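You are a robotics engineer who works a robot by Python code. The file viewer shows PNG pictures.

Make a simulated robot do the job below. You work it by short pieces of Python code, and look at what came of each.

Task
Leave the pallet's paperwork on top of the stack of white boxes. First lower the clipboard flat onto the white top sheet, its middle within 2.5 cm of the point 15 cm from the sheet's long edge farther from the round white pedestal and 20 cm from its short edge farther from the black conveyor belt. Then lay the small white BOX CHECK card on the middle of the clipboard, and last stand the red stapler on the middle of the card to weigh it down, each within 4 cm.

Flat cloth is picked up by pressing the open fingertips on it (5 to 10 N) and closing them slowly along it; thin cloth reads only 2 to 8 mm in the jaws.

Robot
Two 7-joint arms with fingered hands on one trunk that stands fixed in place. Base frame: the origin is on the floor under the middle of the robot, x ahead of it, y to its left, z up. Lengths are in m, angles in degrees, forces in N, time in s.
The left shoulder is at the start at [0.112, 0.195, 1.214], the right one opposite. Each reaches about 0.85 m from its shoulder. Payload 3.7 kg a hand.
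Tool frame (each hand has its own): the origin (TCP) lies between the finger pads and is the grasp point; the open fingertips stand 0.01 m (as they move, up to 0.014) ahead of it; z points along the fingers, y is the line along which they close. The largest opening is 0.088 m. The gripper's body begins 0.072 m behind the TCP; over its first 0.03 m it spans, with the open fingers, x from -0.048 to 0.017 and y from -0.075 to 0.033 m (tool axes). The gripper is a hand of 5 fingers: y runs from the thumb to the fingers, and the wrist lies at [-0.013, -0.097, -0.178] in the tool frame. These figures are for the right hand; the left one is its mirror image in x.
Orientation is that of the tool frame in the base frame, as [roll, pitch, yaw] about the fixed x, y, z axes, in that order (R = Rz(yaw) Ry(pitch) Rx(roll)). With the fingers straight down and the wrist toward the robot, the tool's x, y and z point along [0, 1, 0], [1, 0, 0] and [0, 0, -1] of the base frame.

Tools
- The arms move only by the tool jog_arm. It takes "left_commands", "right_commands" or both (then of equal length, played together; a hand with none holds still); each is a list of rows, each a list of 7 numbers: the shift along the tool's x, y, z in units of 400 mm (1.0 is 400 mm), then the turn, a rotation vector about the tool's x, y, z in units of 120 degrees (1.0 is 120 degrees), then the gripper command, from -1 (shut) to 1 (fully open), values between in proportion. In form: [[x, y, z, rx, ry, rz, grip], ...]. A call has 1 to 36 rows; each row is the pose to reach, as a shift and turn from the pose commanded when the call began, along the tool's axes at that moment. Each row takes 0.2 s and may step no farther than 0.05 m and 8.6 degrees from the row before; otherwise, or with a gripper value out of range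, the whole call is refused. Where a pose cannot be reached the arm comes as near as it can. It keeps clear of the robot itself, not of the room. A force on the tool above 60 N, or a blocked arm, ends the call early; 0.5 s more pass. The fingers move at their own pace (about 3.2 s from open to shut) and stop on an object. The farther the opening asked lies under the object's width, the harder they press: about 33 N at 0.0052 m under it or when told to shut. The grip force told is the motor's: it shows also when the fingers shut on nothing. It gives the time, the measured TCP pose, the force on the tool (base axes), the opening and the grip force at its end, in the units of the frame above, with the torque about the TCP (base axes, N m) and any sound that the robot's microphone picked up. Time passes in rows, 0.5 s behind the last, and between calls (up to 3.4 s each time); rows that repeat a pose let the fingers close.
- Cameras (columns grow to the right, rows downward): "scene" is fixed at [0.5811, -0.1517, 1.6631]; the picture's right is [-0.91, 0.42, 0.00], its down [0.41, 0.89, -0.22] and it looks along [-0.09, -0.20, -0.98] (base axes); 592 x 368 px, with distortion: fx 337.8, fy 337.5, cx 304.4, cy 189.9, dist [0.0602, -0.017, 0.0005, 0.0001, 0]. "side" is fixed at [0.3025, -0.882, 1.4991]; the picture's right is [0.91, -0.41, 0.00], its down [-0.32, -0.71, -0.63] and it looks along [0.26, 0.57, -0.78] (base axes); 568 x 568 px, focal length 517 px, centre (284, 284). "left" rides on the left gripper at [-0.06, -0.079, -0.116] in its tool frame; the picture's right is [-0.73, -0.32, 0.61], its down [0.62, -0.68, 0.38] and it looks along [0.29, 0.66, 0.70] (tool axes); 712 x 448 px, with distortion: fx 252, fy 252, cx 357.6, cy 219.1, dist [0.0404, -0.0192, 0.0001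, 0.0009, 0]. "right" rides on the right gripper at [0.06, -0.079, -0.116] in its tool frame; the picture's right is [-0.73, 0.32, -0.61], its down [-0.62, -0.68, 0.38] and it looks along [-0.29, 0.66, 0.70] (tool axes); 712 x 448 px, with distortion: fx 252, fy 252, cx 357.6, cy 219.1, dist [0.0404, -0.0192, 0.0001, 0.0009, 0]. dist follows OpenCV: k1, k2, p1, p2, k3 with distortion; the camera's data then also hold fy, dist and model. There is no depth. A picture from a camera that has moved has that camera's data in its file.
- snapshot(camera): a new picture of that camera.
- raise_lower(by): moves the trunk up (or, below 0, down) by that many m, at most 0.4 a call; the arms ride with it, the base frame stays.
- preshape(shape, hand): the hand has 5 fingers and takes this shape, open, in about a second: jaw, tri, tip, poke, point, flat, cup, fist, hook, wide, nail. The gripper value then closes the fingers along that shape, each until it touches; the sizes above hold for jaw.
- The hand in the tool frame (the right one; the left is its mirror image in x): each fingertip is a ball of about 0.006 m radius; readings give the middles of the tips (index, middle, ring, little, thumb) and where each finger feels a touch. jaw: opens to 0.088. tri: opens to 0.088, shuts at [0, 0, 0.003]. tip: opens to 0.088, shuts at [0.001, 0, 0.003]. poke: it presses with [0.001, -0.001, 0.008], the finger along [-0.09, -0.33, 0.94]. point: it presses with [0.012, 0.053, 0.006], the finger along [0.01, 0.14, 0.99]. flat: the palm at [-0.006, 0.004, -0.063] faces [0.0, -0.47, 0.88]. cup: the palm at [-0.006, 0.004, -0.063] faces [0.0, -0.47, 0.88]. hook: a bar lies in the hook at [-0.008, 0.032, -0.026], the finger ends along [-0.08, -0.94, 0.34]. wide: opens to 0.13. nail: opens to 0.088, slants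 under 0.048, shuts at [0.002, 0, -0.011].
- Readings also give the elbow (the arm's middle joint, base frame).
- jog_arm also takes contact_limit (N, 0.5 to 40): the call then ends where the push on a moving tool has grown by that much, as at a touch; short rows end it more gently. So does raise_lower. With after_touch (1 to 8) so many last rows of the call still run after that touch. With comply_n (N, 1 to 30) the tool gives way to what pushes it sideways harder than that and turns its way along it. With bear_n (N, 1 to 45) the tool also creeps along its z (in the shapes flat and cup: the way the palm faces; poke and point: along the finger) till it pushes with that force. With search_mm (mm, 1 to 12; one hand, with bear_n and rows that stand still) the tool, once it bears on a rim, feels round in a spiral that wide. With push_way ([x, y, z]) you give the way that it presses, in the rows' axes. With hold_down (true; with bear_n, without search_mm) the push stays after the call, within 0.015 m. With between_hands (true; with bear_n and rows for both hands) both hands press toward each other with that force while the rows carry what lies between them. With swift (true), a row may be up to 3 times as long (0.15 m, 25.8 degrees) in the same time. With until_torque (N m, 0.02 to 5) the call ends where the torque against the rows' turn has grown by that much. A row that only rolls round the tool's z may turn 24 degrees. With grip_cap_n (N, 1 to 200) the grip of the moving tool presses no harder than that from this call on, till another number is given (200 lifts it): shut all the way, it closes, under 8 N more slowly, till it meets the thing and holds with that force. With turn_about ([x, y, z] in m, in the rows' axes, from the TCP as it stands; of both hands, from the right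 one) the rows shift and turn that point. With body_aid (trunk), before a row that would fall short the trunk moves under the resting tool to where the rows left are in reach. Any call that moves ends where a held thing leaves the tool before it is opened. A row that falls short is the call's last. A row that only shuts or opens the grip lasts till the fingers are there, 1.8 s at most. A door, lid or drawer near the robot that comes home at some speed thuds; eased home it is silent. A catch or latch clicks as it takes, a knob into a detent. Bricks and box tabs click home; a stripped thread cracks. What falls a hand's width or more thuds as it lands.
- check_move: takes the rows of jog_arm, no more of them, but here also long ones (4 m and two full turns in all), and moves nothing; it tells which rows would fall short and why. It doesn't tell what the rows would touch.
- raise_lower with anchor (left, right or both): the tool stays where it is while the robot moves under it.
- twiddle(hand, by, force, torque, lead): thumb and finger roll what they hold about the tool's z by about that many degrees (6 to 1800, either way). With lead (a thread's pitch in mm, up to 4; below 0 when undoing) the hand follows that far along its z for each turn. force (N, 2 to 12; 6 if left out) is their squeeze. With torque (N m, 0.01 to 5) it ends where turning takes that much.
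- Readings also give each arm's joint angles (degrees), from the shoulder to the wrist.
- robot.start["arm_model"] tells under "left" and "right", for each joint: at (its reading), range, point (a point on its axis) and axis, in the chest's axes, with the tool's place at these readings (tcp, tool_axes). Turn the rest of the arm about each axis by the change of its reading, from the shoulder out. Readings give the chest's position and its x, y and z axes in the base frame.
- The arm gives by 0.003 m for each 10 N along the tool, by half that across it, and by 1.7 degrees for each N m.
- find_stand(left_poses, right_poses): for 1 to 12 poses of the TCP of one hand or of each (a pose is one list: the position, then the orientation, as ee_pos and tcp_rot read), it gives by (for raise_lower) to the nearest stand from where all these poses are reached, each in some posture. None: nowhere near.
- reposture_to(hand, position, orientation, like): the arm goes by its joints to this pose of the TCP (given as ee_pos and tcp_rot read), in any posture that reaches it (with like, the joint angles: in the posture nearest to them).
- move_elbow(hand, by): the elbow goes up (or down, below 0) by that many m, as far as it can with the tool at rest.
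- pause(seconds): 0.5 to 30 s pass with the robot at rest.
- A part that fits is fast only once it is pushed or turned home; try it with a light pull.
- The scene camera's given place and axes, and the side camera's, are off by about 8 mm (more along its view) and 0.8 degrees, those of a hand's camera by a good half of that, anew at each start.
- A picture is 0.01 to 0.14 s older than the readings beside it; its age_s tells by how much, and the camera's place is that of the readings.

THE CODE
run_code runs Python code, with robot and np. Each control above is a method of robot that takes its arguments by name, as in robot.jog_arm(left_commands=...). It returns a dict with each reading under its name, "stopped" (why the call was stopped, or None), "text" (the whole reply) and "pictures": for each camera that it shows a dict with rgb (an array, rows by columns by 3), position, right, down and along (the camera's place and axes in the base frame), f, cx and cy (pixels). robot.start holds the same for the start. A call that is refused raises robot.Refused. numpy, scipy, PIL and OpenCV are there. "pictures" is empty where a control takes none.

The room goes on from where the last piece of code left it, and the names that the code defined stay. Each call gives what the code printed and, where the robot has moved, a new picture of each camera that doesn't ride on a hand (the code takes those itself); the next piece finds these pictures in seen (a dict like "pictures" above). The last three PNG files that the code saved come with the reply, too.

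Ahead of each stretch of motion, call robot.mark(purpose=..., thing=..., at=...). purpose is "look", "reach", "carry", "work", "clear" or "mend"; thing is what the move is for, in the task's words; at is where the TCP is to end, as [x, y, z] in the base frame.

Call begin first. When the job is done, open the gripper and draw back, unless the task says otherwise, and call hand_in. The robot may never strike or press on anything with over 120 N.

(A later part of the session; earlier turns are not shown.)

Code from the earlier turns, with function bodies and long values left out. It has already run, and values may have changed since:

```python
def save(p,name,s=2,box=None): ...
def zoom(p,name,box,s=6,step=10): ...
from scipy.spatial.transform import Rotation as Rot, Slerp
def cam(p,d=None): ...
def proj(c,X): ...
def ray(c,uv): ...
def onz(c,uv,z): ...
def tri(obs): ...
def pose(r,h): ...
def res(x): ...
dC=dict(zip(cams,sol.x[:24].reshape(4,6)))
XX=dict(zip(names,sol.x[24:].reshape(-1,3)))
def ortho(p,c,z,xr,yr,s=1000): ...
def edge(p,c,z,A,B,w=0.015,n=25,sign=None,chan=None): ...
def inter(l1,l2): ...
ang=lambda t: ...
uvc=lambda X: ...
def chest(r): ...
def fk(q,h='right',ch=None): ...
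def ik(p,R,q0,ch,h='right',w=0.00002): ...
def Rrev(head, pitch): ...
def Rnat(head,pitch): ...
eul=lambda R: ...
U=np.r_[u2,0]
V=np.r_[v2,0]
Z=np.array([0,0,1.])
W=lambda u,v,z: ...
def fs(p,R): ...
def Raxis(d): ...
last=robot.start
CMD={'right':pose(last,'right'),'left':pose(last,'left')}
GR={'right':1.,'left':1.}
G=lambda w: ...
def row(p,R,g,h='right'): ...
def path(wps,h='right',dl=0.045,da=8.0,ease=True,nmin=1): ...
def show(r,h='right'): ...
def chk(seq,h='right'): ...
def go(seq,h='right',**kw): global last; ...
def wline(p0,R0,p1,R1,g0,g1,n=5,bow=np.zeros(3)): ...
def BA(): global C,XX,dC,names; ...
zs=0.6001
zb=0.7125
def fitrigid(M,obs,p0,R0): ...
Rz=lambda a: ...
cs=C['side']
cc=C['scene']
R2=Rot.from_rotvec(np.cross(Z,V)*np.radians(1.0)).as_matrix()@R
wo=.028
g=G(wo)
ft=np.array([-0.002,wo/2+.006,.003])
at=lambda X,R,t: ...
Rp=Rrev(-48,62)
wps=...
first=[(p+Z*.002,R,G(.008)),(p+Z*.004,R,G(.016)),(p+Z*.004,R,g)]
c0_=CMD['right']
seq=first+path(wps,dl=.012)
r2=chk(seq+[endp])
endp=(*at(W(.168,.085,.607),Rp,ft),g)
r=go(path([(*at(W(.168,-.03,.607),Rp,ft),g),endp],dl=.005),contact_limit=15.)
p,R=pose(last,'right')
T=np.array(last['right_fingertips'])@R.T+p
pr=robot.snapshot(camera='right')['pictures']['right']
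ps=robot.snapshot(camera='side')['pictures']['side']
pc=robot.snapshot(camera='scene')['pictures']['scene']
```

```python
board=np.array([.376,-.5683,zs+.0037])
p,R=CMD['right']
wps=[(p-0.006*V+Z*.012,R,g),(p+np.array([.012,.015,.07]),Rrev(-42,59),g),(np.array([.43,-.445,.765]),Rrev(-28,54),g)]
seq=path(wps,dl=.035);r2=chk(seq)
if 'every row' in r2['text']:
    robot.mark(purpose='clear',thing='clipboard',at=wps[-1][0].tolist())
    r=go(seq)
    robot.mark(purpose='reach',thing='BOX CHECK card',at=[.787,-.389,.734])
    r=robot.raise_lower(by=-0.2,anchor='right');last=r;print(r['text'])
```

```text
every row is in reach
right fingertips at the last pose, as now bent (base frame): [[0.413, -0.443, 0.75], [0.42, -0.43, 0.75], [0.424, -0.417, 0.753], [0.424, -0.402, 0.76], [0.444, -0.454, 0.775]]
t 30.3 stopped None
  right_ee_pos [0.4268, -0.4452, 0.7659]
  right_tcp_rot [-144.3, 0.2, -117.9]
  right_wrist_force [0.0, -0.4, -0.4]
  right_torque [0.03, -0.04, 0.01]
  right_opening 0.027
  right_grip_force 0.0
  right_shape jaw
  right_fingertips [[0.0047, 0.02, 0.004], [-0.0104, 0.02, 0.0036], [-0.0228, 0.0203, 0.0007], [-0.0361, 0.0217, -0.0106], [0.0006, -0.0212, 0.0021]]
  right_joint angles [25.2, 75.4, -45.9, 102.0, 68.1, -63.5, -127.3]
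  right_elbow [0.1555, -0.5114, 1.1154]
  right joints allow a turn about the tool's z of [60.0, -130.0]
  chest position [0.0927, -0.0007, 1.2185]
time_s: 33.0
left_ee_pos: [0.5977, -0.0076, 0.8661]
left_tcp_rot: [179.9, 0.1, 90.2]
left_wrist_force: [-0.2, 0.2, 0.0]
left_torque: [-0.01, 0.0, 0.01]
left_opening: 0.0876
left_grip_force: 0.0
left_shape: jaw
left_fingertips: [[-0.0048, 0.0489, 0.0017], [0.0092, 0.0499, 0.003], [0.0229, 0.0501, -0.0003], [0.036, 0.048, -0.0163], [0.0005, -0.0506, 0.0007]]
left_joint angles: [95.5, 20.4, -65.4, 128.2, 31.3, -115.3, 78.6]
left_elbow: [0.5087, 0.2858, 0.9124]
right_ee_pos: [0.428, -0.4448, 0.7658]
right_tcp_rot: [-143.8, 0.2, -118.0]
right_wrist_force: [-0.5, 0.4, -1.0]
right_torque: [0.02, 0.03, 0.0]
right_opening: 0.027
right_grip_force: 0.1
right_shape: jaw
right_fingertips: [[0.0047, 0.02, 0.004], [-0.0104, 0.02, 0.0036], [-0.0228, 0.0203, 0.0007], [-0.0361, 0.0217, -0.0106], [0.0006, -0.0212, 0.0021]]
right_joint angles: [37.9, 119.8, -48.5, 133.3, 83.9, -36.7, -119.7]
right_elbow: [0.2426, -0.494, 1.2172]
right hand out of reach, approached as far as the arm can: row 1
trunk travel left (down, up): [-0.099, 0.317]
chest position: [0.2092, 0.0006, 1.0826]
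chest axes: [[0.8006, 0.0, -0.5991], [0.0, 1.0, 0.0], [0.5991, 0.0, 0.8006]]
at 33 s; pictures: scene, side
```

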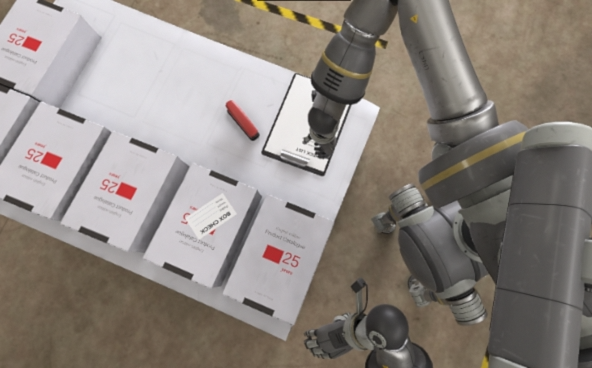

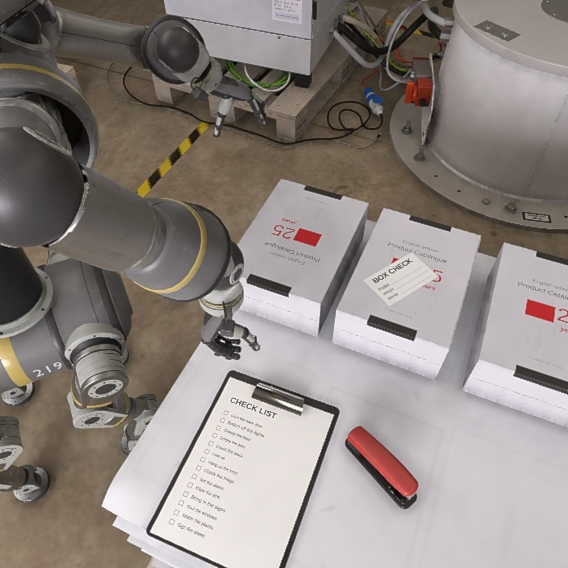

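```python
ch1=chest(last);CMD['right']=pose(last,'right');CMD['left']=pose(last,'left')
cc0=np.mean([XX[k] for k in ['cTL','cTR','cBL','cBR']],0);ue=np.mean([uvc(XX[k])[0] for k in ['b2nl','b2nr','b2nlb']]);print(cc0,uvc(cc0),ue)
vc=uvc(cc0)[1]
for h0,h1,h2 in [(-10,-10,15),(-15,0,25),(-20,5,35)]:
    Ra=Rrev(h0,52);Rb_=Rrev(h1,52);Rc=Rrev(h2,0)
    wps=[(np.array([.6,-.41,.785]),Rrev((h0-28)/2,53),g),(*at(cc0+Z*.015,Ra,ft),g),(*at(W(ue+.022,vc,.719),Rb_,ft),g),(*at(W(ue-.06,vc-.03,.735),Rrev((h1+h2)/2,30),ft),g),(W(ue-.06,vc-.03,.713),Rc,g),(W(ue-.025,vc-.02,.713),Rc,g),(W(ue-.04,vc-.02,.76),Rc,g),(np.array([.34,-.53,.64]),Rrev(-46,20),g),(np.array([.32,-.51,.63]),Rrev(-46,62),g)]
    print(h0,h1,h2);chk(wps)
    q=np.array(last['right_joint angles'])
    for s in wps:
        q,e=ik(s[0],s[1],q,ch1);print('   ',np.round(q),round(e,4),fk(q,ch=ch1)[2][3])
```

```text
[ 0.7739 -0.3869  0.7129] [0.5745 0.3352] 0.453203552551035
-10 -10 15
every row is in reach
right fingertips at the last pose, as now bent (base frame): [[0.304, -0.503, 0.618], [0.315, -0.492, 0.618], [0.323, -0.482, 0.621], [0.328, -0.468, 0.629], [0.332, -0.525, 0.639]]
    [  72.   78.  -43.  112.   78.  -87. -131.] 0.0 [ 0.2955 -0.5151  1.0087]
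    [  95.   45.  -55.   64.   65.  -90. -158.] 0.0 [ 0.4506 -0.4109  0.9526]
    [  86.   60.  -53.   77.   71.  -85. -159.] 0.0 [ 0.3774 -0.4715  0.9627]
    [  14.   73.   11.  106.   67.  -60. -169.] 0.0001 [ 0.2182 -0.515   0.9768]
    [ -28.   91.   14.   97.   69.   14. -169.] 0.0003 [ 0.2505 -0.5269  1.0502]
    [ -63.   95.   51.   94.   71.   11. -169.] 0.0032 [ 0.275  -0.5236  1.0428]
    [ -63.   87.   60.  101.   25.    4. -126.] 0.0003 [ 0.2292 -0.5281  1.0546]
    [ -36.   43.   26.  122.    6.  -43. -101.] 0.0 [ 0.0091 -0.4314  0.9769]
    [ -34.   55.   37.  113.   70.  -68. -137.] 0.0 [ 0.067  -0.4778  0.9914]
-15 0 25
right hand would fall short: row 4, 5, 6, 7 (row 4: joint 7 at its end (1 is at the shoulder); short by 0.02 m and 6.0 degrees; another posture of the arm reaches the last pose; with body_aid the robot looks for a place from which the rows are in reach)
right fingertips at the last pose, as now bent (base frame): [[0.304, -0.503, 0.618], [0.315, -0.492, 0.618], [0.323, -0.482, 0.621], [0.328, -0.468, 0.629], [0.332, -0.525, 0.639]]
    [  72.   77.  -43.  112.   78.  -87. -129.] 0.0 [ 0.2967 -0.5147  1.0078]
    [  95.   44.  -55.   63.   65.  -90. -153.] 0.0 [ 0.4519 -0.4095  0.9524]
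    [  86.   61.  -54.   78.   72.  -85. -169.] 0.0 [ 0.3755 -0.4737  0.9654]
    [   6.  110.  -13.  105.   90.  -20. -169.] 0.0091 [ 0.3052 -0.5096  1.1472]
    [  22.   87.  -32.   90.   17.   20. -126.] 0.0001 [ 0.2419 -0.5261  1.0342]
    [  40.   83.  -44.   88.   -4.   16. -106.] 0.0 [ 0.2508 -0.522   1.01  ]
    [  42.   92.  -48.   94.   10.   17. -115.] 0.0 [ 0.2461 -0.5278  1.0641]
    [ 32.  97. -79. 122. -22. -52. -26.] 0.0 [ 0.2317 -0.5283  1.0817]
    [  49.  104.  -80.  113.   87.  -27. -126.] 0.0001 [ 0.22   -0.5248  1.1197]
-20 5 35
right hand would fall short: row 4, 5, 6, 7, 8 (row 4: joint 7 at its end (1 is at the shoulder); short by 0.075 m and 21.0 degrees; another posture of the arm reaches the last pose; with body_aid the robot looks for a place from which the rows are in reach)
right fingertips at the last pose, as now bent (base frame): [[0.304, -0.503, 0.618], [0.315, -0.492, 0.618], [0.323, -0.482, 0.621], [0.328, -0.468, 0.629], [0.332, -0.525, 0.639]]
    [  73.   77.  -44.  111.   78.  -87. -126.] 0.0 [ 0.2978 -0.5142  1.0068]
    [  96.   44.  -55.   63.   64.  -90. -148.] 0.0 [ 0.4532 -0.408   0.9523]
    [ 119.   65. -104.   79.   90.  -68. -169.] 0.0052 [ 0.3919 -0.4825  1.0414]
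    [  -0.  119.  -17.  106.   90.   -7. -169.] 0.0222 [ 0.3409 -0.4892  1.1771]
    [ -33.  116.   -7.   82.   64.   48. -155.] 0.0 [ 0.3681 -0.4958  1.0908]
    [ -37.  119.   -3.   81.   66.   46. -154.] 0.0 [ 0.3892 -0.485   1.0879]
    [ -21.  121.  -17.   87.   65.   48. -152.] 0.0 [ 0.378  -0.4851  1.132 ]
    [ -47.  123.  -24.  122.  155.   66. -169.] 0.0 [ 0.398  -0.4802  1.0602]
    [-46. 144. -40. 113.  96.  35. -99.] 0.0 [ 0.484  -0.4054  1.0818]
at 33 s; pictures: scene, side
```

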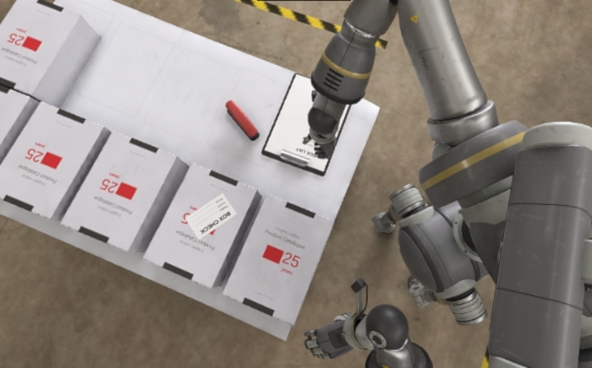

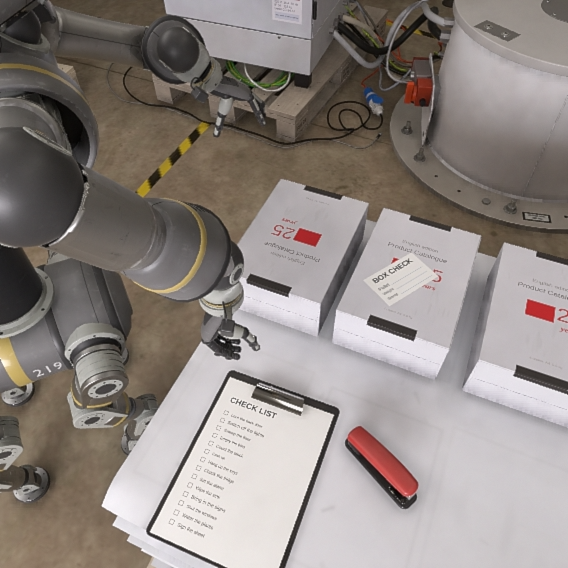

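```python
Ra=Rrev(-26,58);Rb_=Rrev(-13,58);Rc=Rrev(20,0)
tip0=np.r_[cc0[:2],zb+.006+.010]
wps=[(np.array([.6,-.415,.785]),Rrev(-27,56),g),(at(tip0,Ra,ft)[0]+np.array([-.035,-.005,.027]),Ra,g),(*at(tip0,Ra,ft),g)]
seq=path(wps,dl=.042)
rest=[(*at(W(ue+.024,vc,.719),Rb_,ft),g),(*at(W(ue-.05,vc-.02,.735),Rrev(-8,30),ft),g),(W(ue-.065,vc-.025,.72),Rrev(8,5),g),(W(ue-.06,vc-.025,.713),Rc,g),(W(ue-.025,vc-.02,.713),Rc,g),(W(ue-.04,vc-.02,.76),Rc,g),(np.array([.34,-.53,.64]),Rrev(-46,20),g)]
r2=chk(seq+rest)
if 'every row' in r2['text']:
    robot.mark(purpose='reach',thing='BOX CHECK card',at=(wps[-1][0]-Z*.01).tolist())
    r=go(seq)
    p,R=pose(last,'right');T=np.array(last['right_fingertips'])@R.T+p;print(T)
    pr=robot.snapshot(camera='right')['pictures']['right'];save(pr,'a.png',2)
    pl=robot.snapshot(camera='left')['pictures']['left'];save(pl,'b.png',2)
```

```text
every row is in reach
right fingertips at the last pose, as now bent (base frame): [[0.333, -0.532, 0.62], [0.343, -0.521, 0.62], [0.35, -0.51, 0.622], [0.353, -0.493, 0.623], [0.345, -0.537, 0.659]]
t 35.9 stopped None
  right_ee_pos [0.786, -0.3966, 0.7414]
  right_tcp_rot [-148.3, -0.2, -116.0]
  right_wrist_force [-0.3, -0.3, -0.2]
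  right_torque [0.0, -0.01, 0.02]
  right_opening 0.027
  right_grip_force 0.1
  right_shape jaw
  right_fingertips [[0.0047, 0.02, 0.004], [-0.0104, 0.02, 0.0036], [-0.0228, 0.0203, 0.0007], [-0.0361, 0.0217, -0.0106], [0.0006, -0.0212, 0.0021]]
  right_joint angles [94.8, 36.5, -42.3, 52.1, 56.2, -98.6, -150.1]
  right_elbow [0.4752, -0.3743, 0.9419]
  right joints allow a turn about the tool's z of [360.0, -40.0]
  chest position [0.209, 0.0007, 1.0828]
[[ 0.7705 -0.3943  0.7275]
 [ 0.7769 -0.3807  0.7278]
 [ 0.7808 -0.3687  0.7301]
 [ 0.7802 -0.3536  0.7389]
 [ 0.803  -0.4055  0.7508]]
at 36 s; pictures: scene, side, a.png, b.png
```

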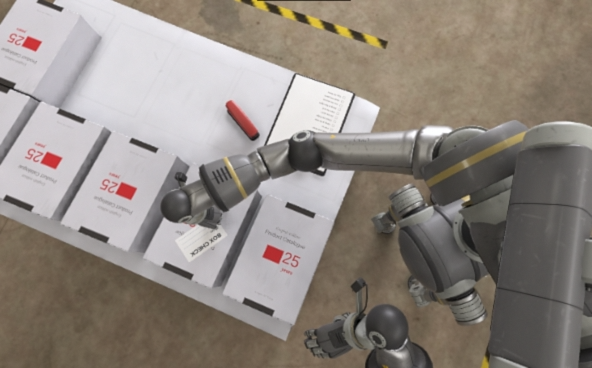

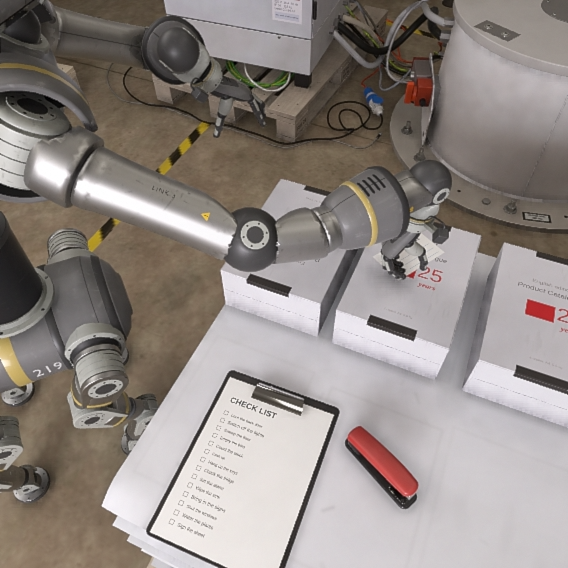

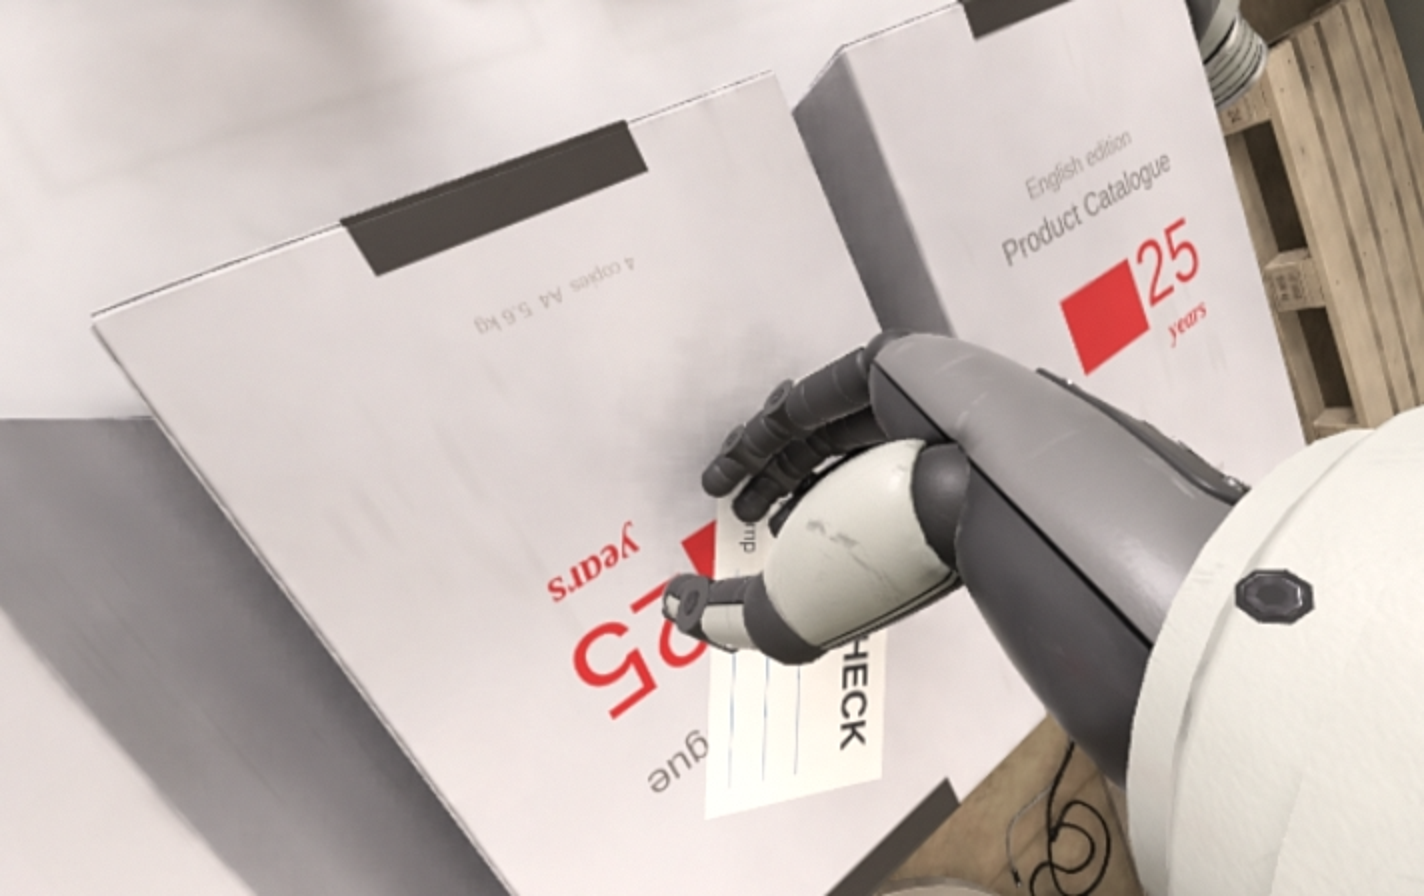

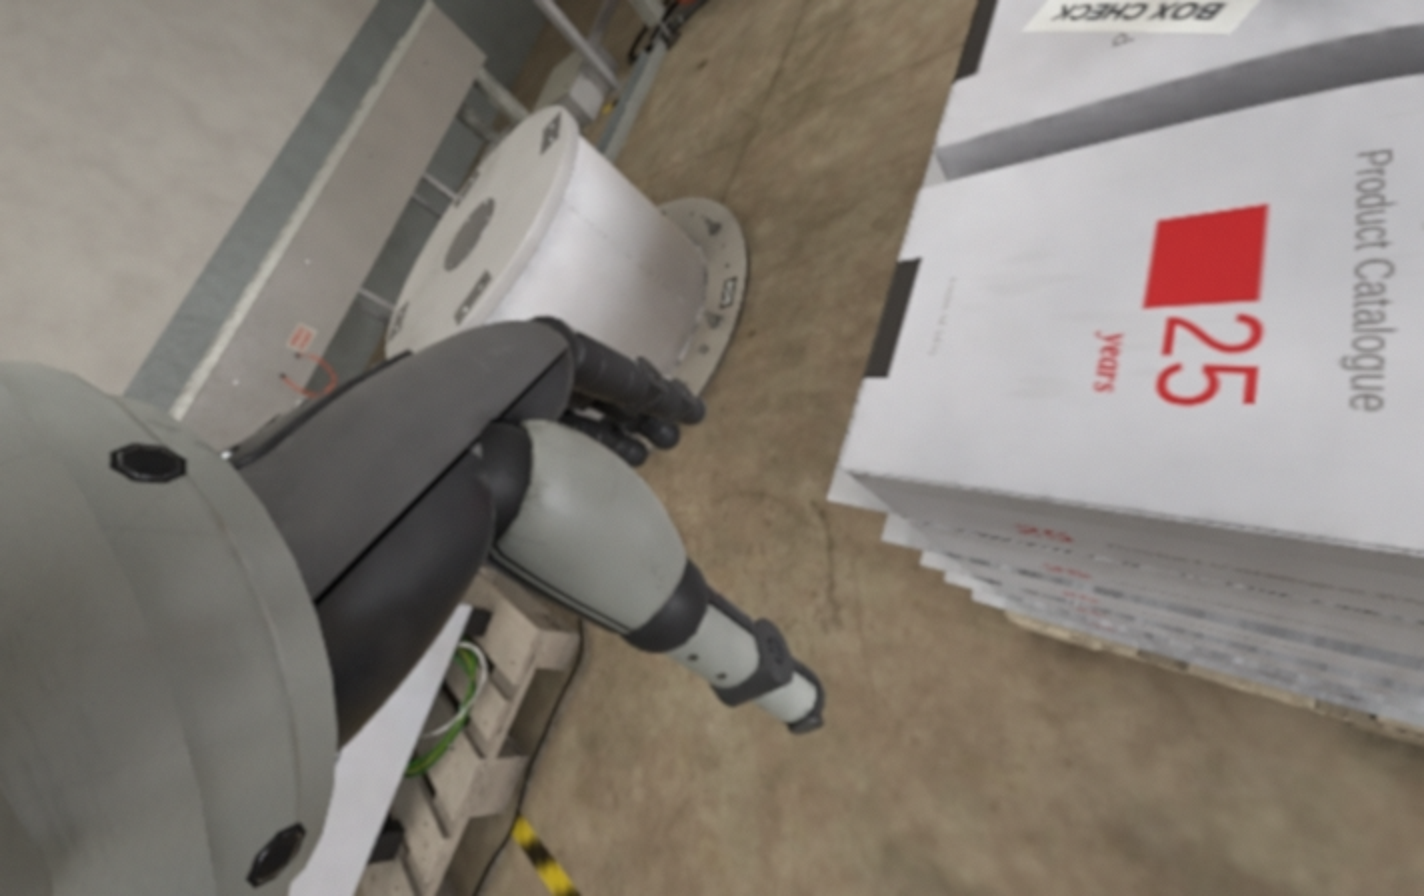

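```python
print(last['text'][-600:])
cr=cam(pr,dC['right']);cl=cam(pl,dC['left'])
ps=robot.snapshot(camera='side')['pictures']['side'];pc=robot.snapshot(camera='scene')['pictures']['scene']
ortho(pr,cr,zb,(0.58,1.02),(-.6,-.17),2200).save('a.png');ortho(pc,cc,zb,(0.58,1.02),(-.6,-.17),2200).save('b.png');zoom(ps,'c.png',(330,190,490,350),6)
for s in seq: print(s[0]+s[1]@ft)
```

```text
.3, -0.3, -0.2]
right_torque: [0.0, -0.01, 0.02]
right_opening: 0.027
right_grip_force: 0.1
right_shape: jaw
right_fingertips: [[0.0047, 0.02, 0.004], [-0.0104, 0.02, 0.0036], [-0.0228, 0.0203, 0.0007], [-0.0361, 0.0217, -0.0106], [0.0006, -0.0212, 0.0021]]
right_joint angles: [94.8, 36.5, -42.3, 52.1, 56.2, -98.6, -150.1]
right_elbow: [0.4752, -0.3743, 0.9419]
right joints allow a turn about the tool's z of: [360.0, -40.0]
trunk travel left (down, up): [-0.099, 0.317]
chest position: [0.209, 0.0007, 1.0828]
chest axes: [[0.8011, 0.0001, -0.5986], [-0.0001, 1.0, 0.0], [0.5986, 0.0001, 0.8011]]
[ 0.4361 -0.432   0.7559]
[ 0.4762 -0.4241  0.763 ]
[ 0.5168 -0.4168  0.7679]
[ 0.5577 -0.4104  0.7707]
[ 0.5989 -0.4051  0.7713]
[ 0.6401 -0.401   0.7696]
[ 0.6813 -0.3975  0.7656]
[ 0.722  -0.3938  0.7592]
[ 0.7591 -0.3891  0.743 ]
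[ 0.7739 -0.3869  0.7285]
at 36 s; pictures: a.png, b.png, c.png
```

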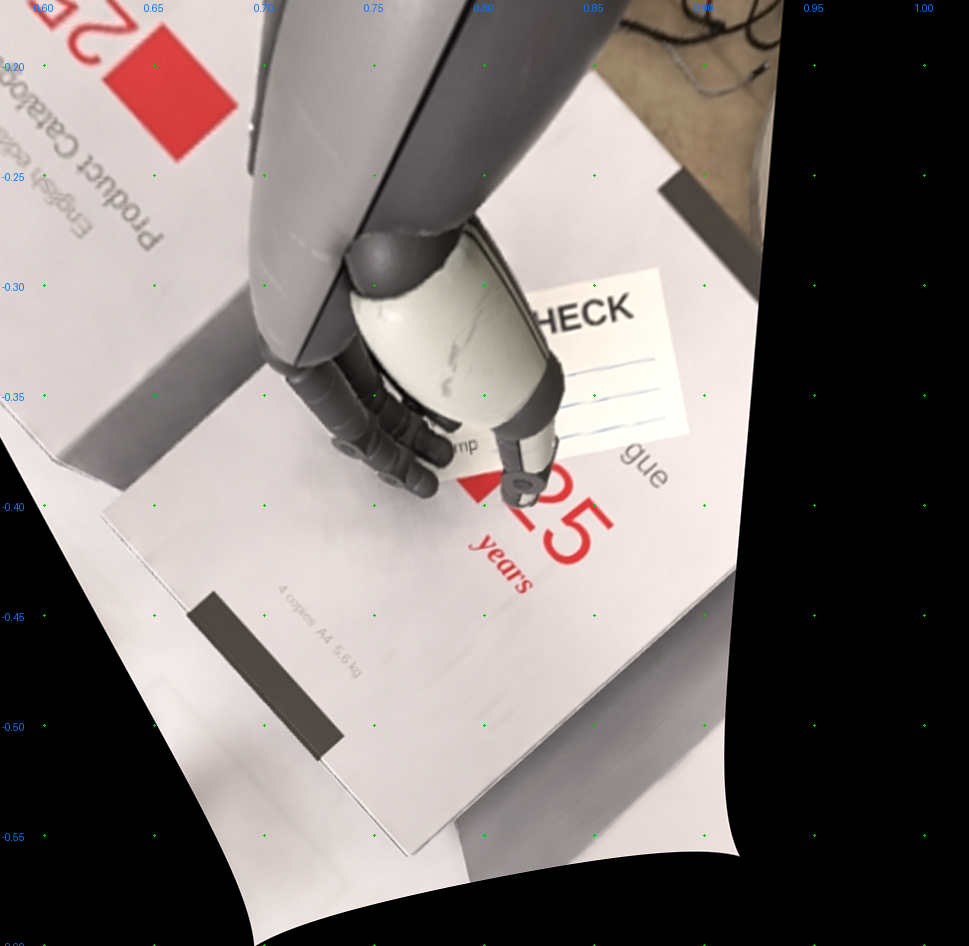

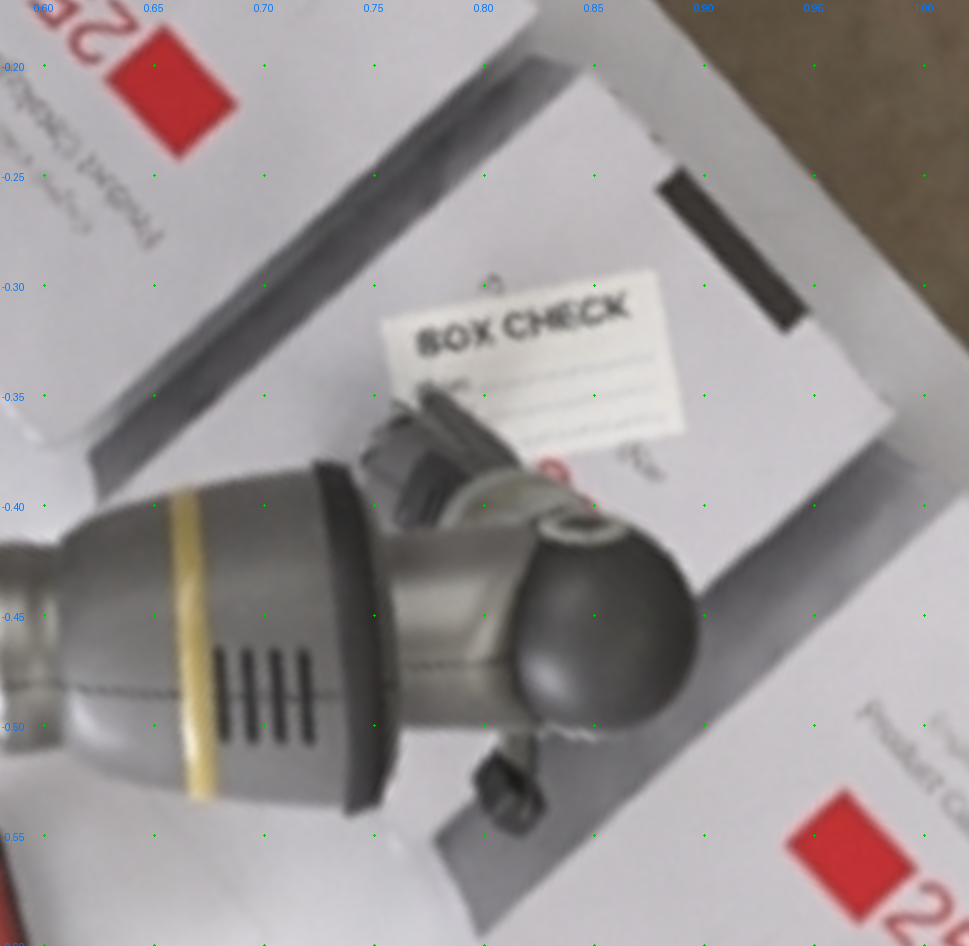

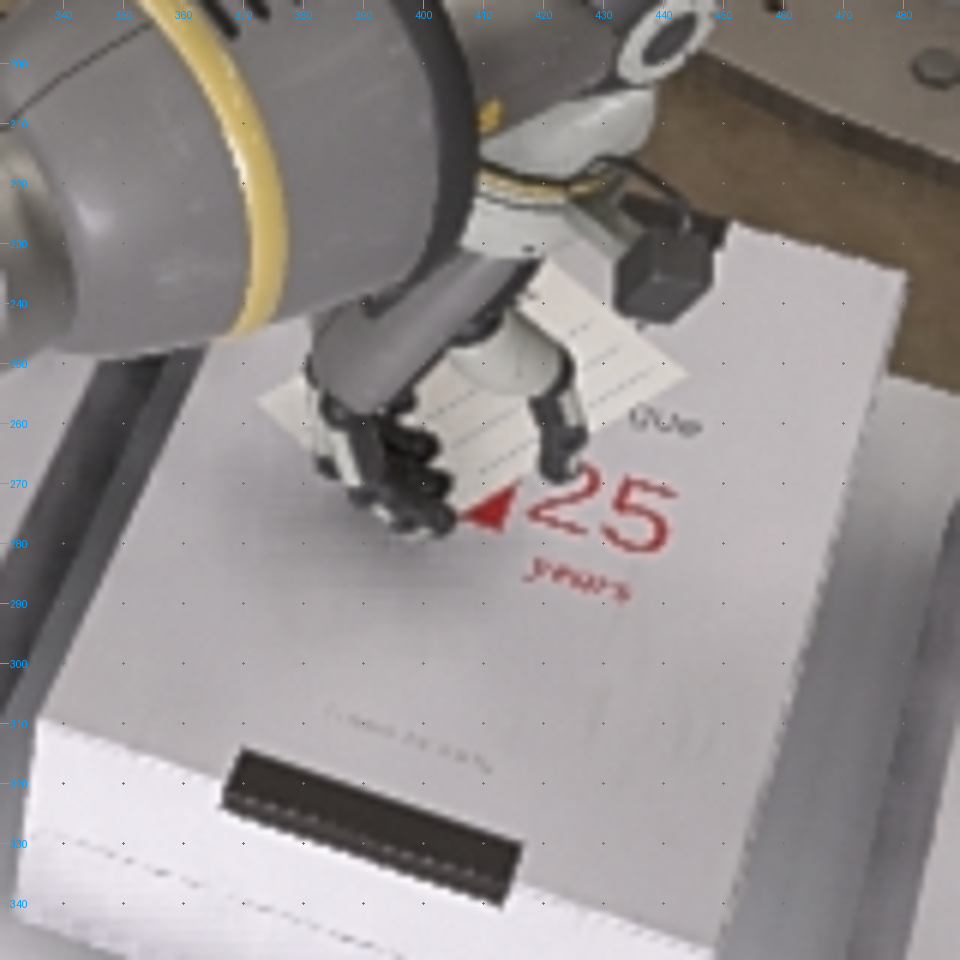

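```python
cc0=np.array([.8232,-.341,zb+.0004]);vc=uvc(cc0)[1];print(uvc(cc0))
Ra=Rrev(-28,53);ft=np.array([-.0028,.02,.0038])
tip0=cc0-0.008*U+Z*.006
wps=[(*at(tip0-0.012*U+Z*.010,Ra,ft),g),(*at(tip0+Z*.005,Ra,ft),g)]
seq=path(wps,dl=.02);down=(*at(tip0-Z*.003,Ra,ft),g)
r2=chk(seq+[down])
if 'every row' in r2['text']:
    robot.mark(purpose='reach',thing='BOX CHECK card',at=at(tip0,Ra,ft)[0].tolist())
    r=go(seq)
    r=go(path([down],dl=.002,ease=False),contact_limit=2.5)
    p,R=pose(last,'right');T=np.array(last['right_fingertips'])@R.T+p;print(T)
    pr=robot.snapshot(camera='right')['pictures']['right'];save(pr,'a.png',2)
    ortho(pr,cam(pr,dC['right']),zb,(0.58,1.02),(-.6,-.17),2200).save('b.png')
```

```text
[0.6418 0.3341]
every row is in reach
right fingertips at the last pose, as now bent (base frame): [[0.813, -0.354, 0.714], [0.82, -0.341, 0.714], [0.824, -0.328, 0.717], [0.823, -0.313, 0.724], [0.843, -0.365, 0.74]]
t 37.2 stopped None
  right_ee_pos [0.8264, -0.3563, 0.7372]
  right_tcp_rot [-143.3, -0.1, -117.8]
  right_wrist_force [0.1, 0.1, 0.7]
  right_torque [-0.01, 0.04, 0.0]
  right_opening 0.027
  right_grip_force 0.0
  right_shape jaw
  right_fingertips [[0.0047, 0.02, 0.004], [-0.0104, 0.02, 0.0036], [-0.0228, 0.0203, 0.0007], [-0.0361, 0.0217, -0.0106], [0.0006, -0.0212, 0.0021]]
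  right_joint angles [98.0, 29.2, -44.2, 46.0, 51.4, -92.7, -146.5]
  right_elbow [0.4985, -0.3379, 0.9429]
  right joints allow a turn about the tool's z of [190.0, -50.0]
  chest position [0.2092, 0.0006, 1.0827]
CMD from reading; off [-0.002  -0.0007  0.0018]
t 38.8 stopped stopped in row 5 (right hand): the force on the tool changed by as much as was asked; the commanded pose now lies on the row's line, as far along as the tool got
  right_ee_pos [0.826, -0.3559, 0.7328]
  right_tcp_rot [-143.3, 0.0, -117.8]
  right_wrist_force [0.7, 0.6, 1.1]
  right_torque [0.06, 0.01, -0.02]
  right_opening 0.0273
  right_grip_force 0.1
  right_shape jaw
  right_fingertips [[0.0052, 0.0197, 0.0035], [-0.0083, 0.0194, 0.0028], [-0.0228, 0.0203, 0.0007], [-0.0361, 0.0217, -0.0106], [0.0006, -0.0212, 0.0021]]
  right_touch [None, [-0.0107, 0.0355, -0.0012], None, None, None]
  right_joint angles [97.5, 29.2, -44.1, 46.0, 51.3, -92.3, -146.5]
  right_elbow [0.5011, -0.3374, 0.9424]
  right joints allow a turn about the tool's z of [190.0, -50.0]
  chest position [0.209, 0.0006, 1.0827]
[[ 0.8115 -0.3541  0.7182]
 [ 0.8176 -0.3421  0.719 ]
 [ 0.8226 -0.3283  0.7201]
 [ 0.8218 -0.3129  0.7283]
 [ 0.8419 -0.3649  0.7438]]
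at 39 s; pictures: scene, side, a.png, b.png
```

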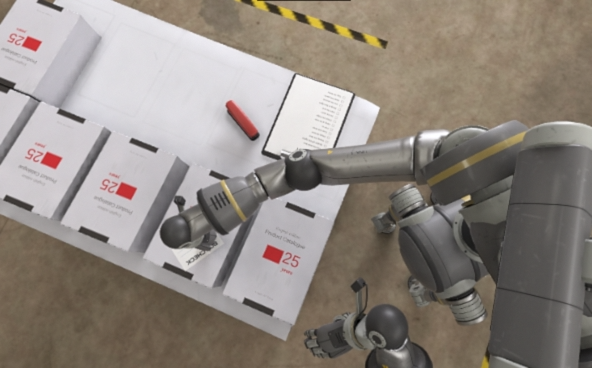

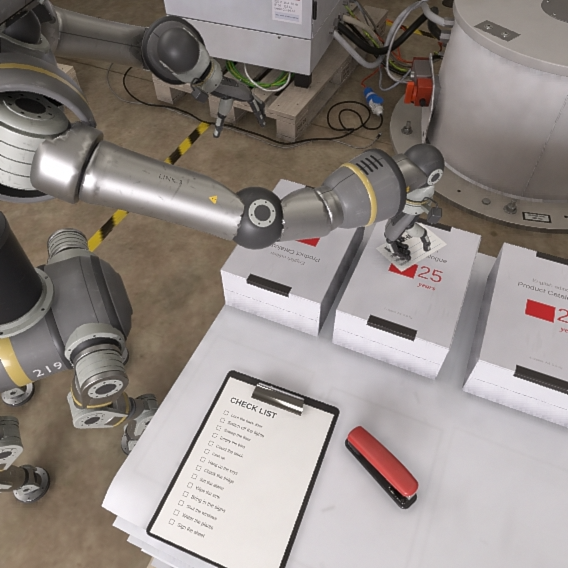

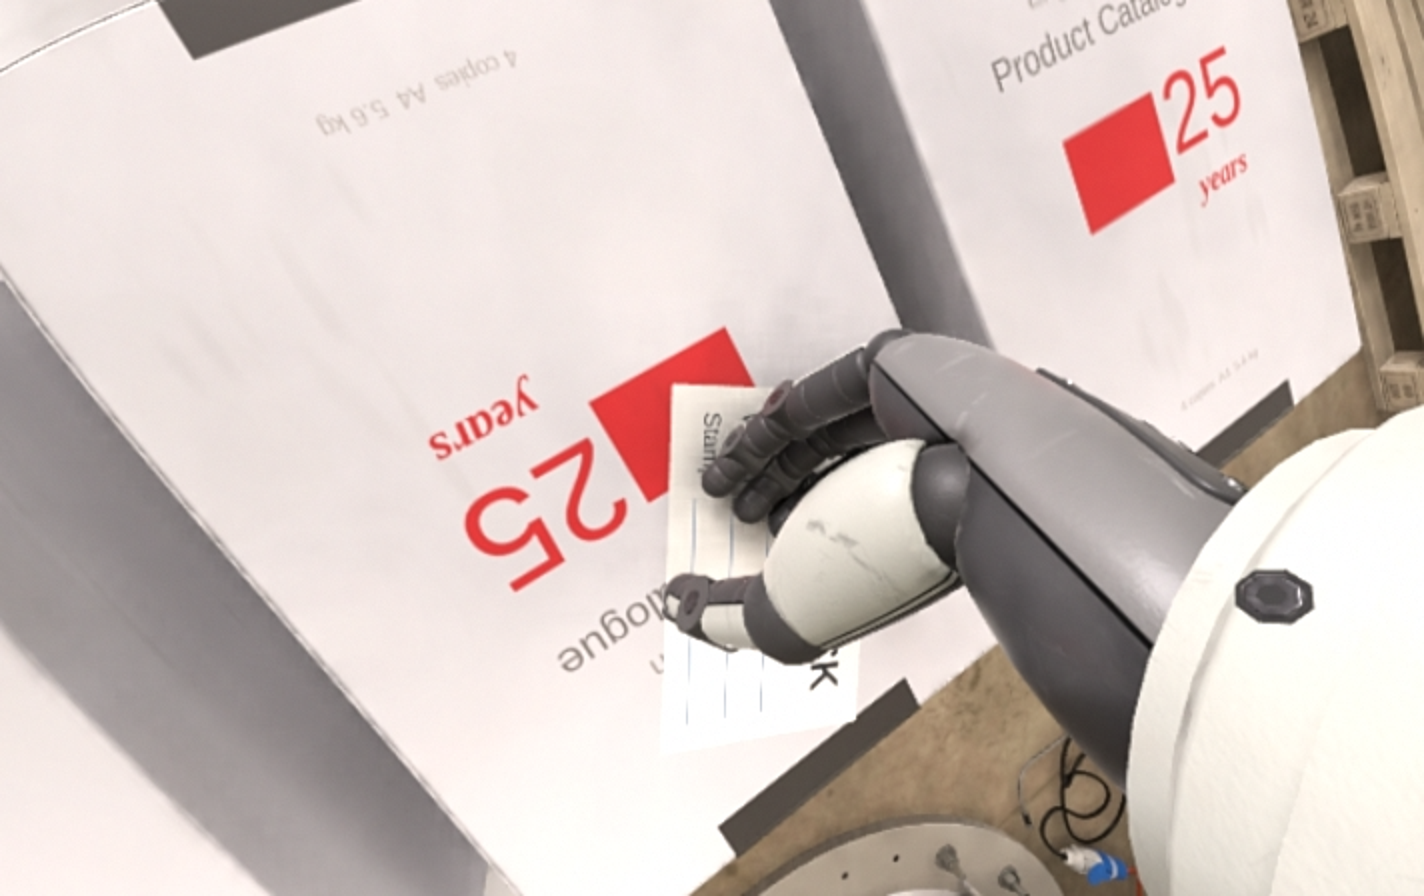

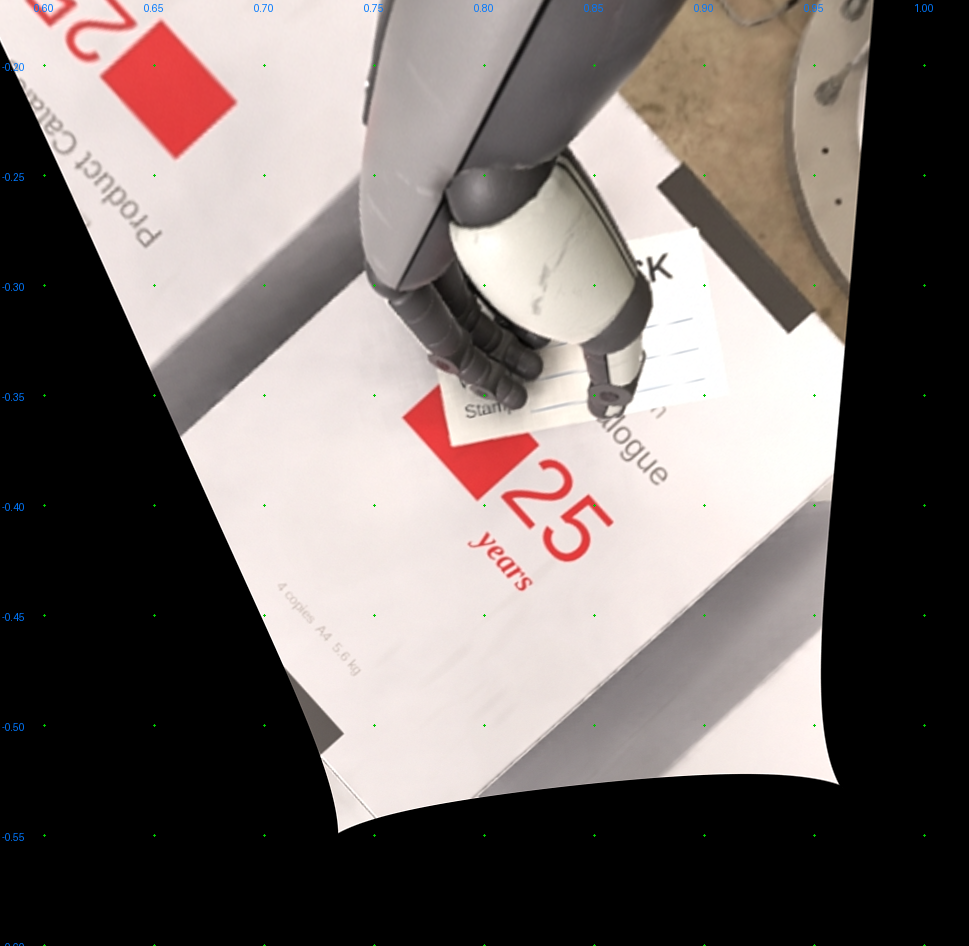

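```python
p,R=CMD['right'];fm=np.array([-.009,.02,.0032]);m0=p+R@fm;print(m0,uvc(m0))
Re=Rrev(-11,60);m1=W(ue+.011,uvc(m0)[1]-.012,m0[2])
seq=[(p,R,g)]*2+path([(*at(m1,Re,fm),g)],dl=.011)
Rc=Rrev(24,0)
rest=[(*at(W(ue-.04,vc-.02,.735),Rrev(-8,32),ft),g),(W(ue-.06,vc-.025,.72),Rrev(6,5),g),(W(ue-.055,vc-.025,.713),Rc,g),(W(ue-.02,vc-.02,.713),Rc,g)]
r2=chk(seq+rest)
if 'every row' in r2['text']:
    robot.mark(purpose='work',thing='BOX CHECK card',at=seq[-1][0].tolist())
    r=go(seq,bear_n=4.,push_way=(R.T@-Z).tolist());print(r['text'][-900:])
    p,R=pose(last,'right');T=np.array(last['right_fingertips'])@R.T+p;print([uvc(t)-[ue,0] for t in T],T[:,2])
    pr=robot.snapshot(camera='right')['pictures']['right'];save(pr,'a.png',2)
    ortho(pr,cam(pr,dC['right']),zb,(0.55,.95),(-.6,-.25),2400).save('b.png')
    ps=robot.snapshot(camera='side')['pictures']['side'];zoom(ps,'c.png',(310,220,470,380),6)
```

```text
[ 0.8177 -0.3414  0.7183] [0.6375 0.3307]
every row is in reach
right fingertips at the last pose, as now bent (base frame): [[0.661, -0.468, 0.694], [0.654, -0.456, 0.694], [0.646, -0.444, 0.693], [0.632, -0.436, 0.691], [0.657, -0.464, 0.734]]
CMD from reading; off [-0.0002  0.0015  0.0001]
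t 43.0 stopped None
  right_ee_pos [0.6944, -0.4587, 0.7312]
  right_tcp_rot [-149.9, -0.1, -101.5]
  right_wrist_force [0.9, 0.6, 1.3]
  right_torque [0.0, 0.0, 0.02]
  right_opening 0.0282
  right_grip_force 0.0
  right_shape jaw
  right_fingertips [[0.0042, 0.0185, 0.0021], [-0.0088, 0.0202, 0.0031], [-0.0228, 0.0203, 0.0007], [-0.0361, 0.0217, -0.0106], [0.0006, -0.0212, 0.0021]]
  right_touch [[0.0083, 0.02, 0.01], [-0.0071, 0.0251, 0.0075], None, None, None]
  right_joint angles [79.5, 54.7, -37.9, 74.0, 65.1, -99.1, -161.6]
  right_elbow [0.3849, -0.4573, 0.9323]
  right joints allow a turn about the tool's z of [360.0, -20.0]
  chest position [0.209, 0.0007, 1.0827]
.0005, -0.0506, 0.0007]]
left_joint angles: [95.3, 20.4, -65.4, 128.1, 31.2, -115.2, 78.6]
left_elbow: [0.5044, 0.2866, 0.9133]
right_ee_pos: [0.6944, -0.4587, 0.7312]
right_tcp_rot: [-149.9, -0.1, -101.5]
right_wrist_force: [0.9, 0.6, 1.3]
right_torque: [0.0, 0.0, 0.02]
right_opening: 0.0282
right_grip_force: 0.0
right_shape: jaw
right_fingertips: [[0.0042, 0.0185, 0.0021], [-0.0088, 0.0202, 0.0031], [-0.0228, 0.0203, 0.0007], [-0.0361, 0.0217, -0.0106], [0.0006, -0.0212, 0.0021]]
right_touch: [[0.0083, 0.02, 0.01], [-0.0071, 0.0251, 0.0075], -, -, -]
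right_joint angles: [79.5, 54.7, -37.9, 74.0, 65.1, -99.1, -161.6]
right_elbow: [0.3849, -0.4573, 0.9323]
right joints allow a turn about the tool's z of: [360.0, -20.0]
trunk travel left (down, up): [-0.098, 0.317]
chest position: [0.209, 0.0007, 1.0827]
chest axes: [[0.801, -0.0001, -0.5987], [0.0, 1.0, -0.0001], [0.5987, 0.0001, 0.801]]
[array([0.0019, 0.3259]), array([0.0117, 0.3174]), array([0.0222, 0.308 ]), array([0.0288, 0.2946]), array([0.0252, 0.3514])] [0.7201 0.7184 0.7204 0.7294 0.74  ]
at 43 s; pictures: scene, side, a.png, b.png, c.png
```

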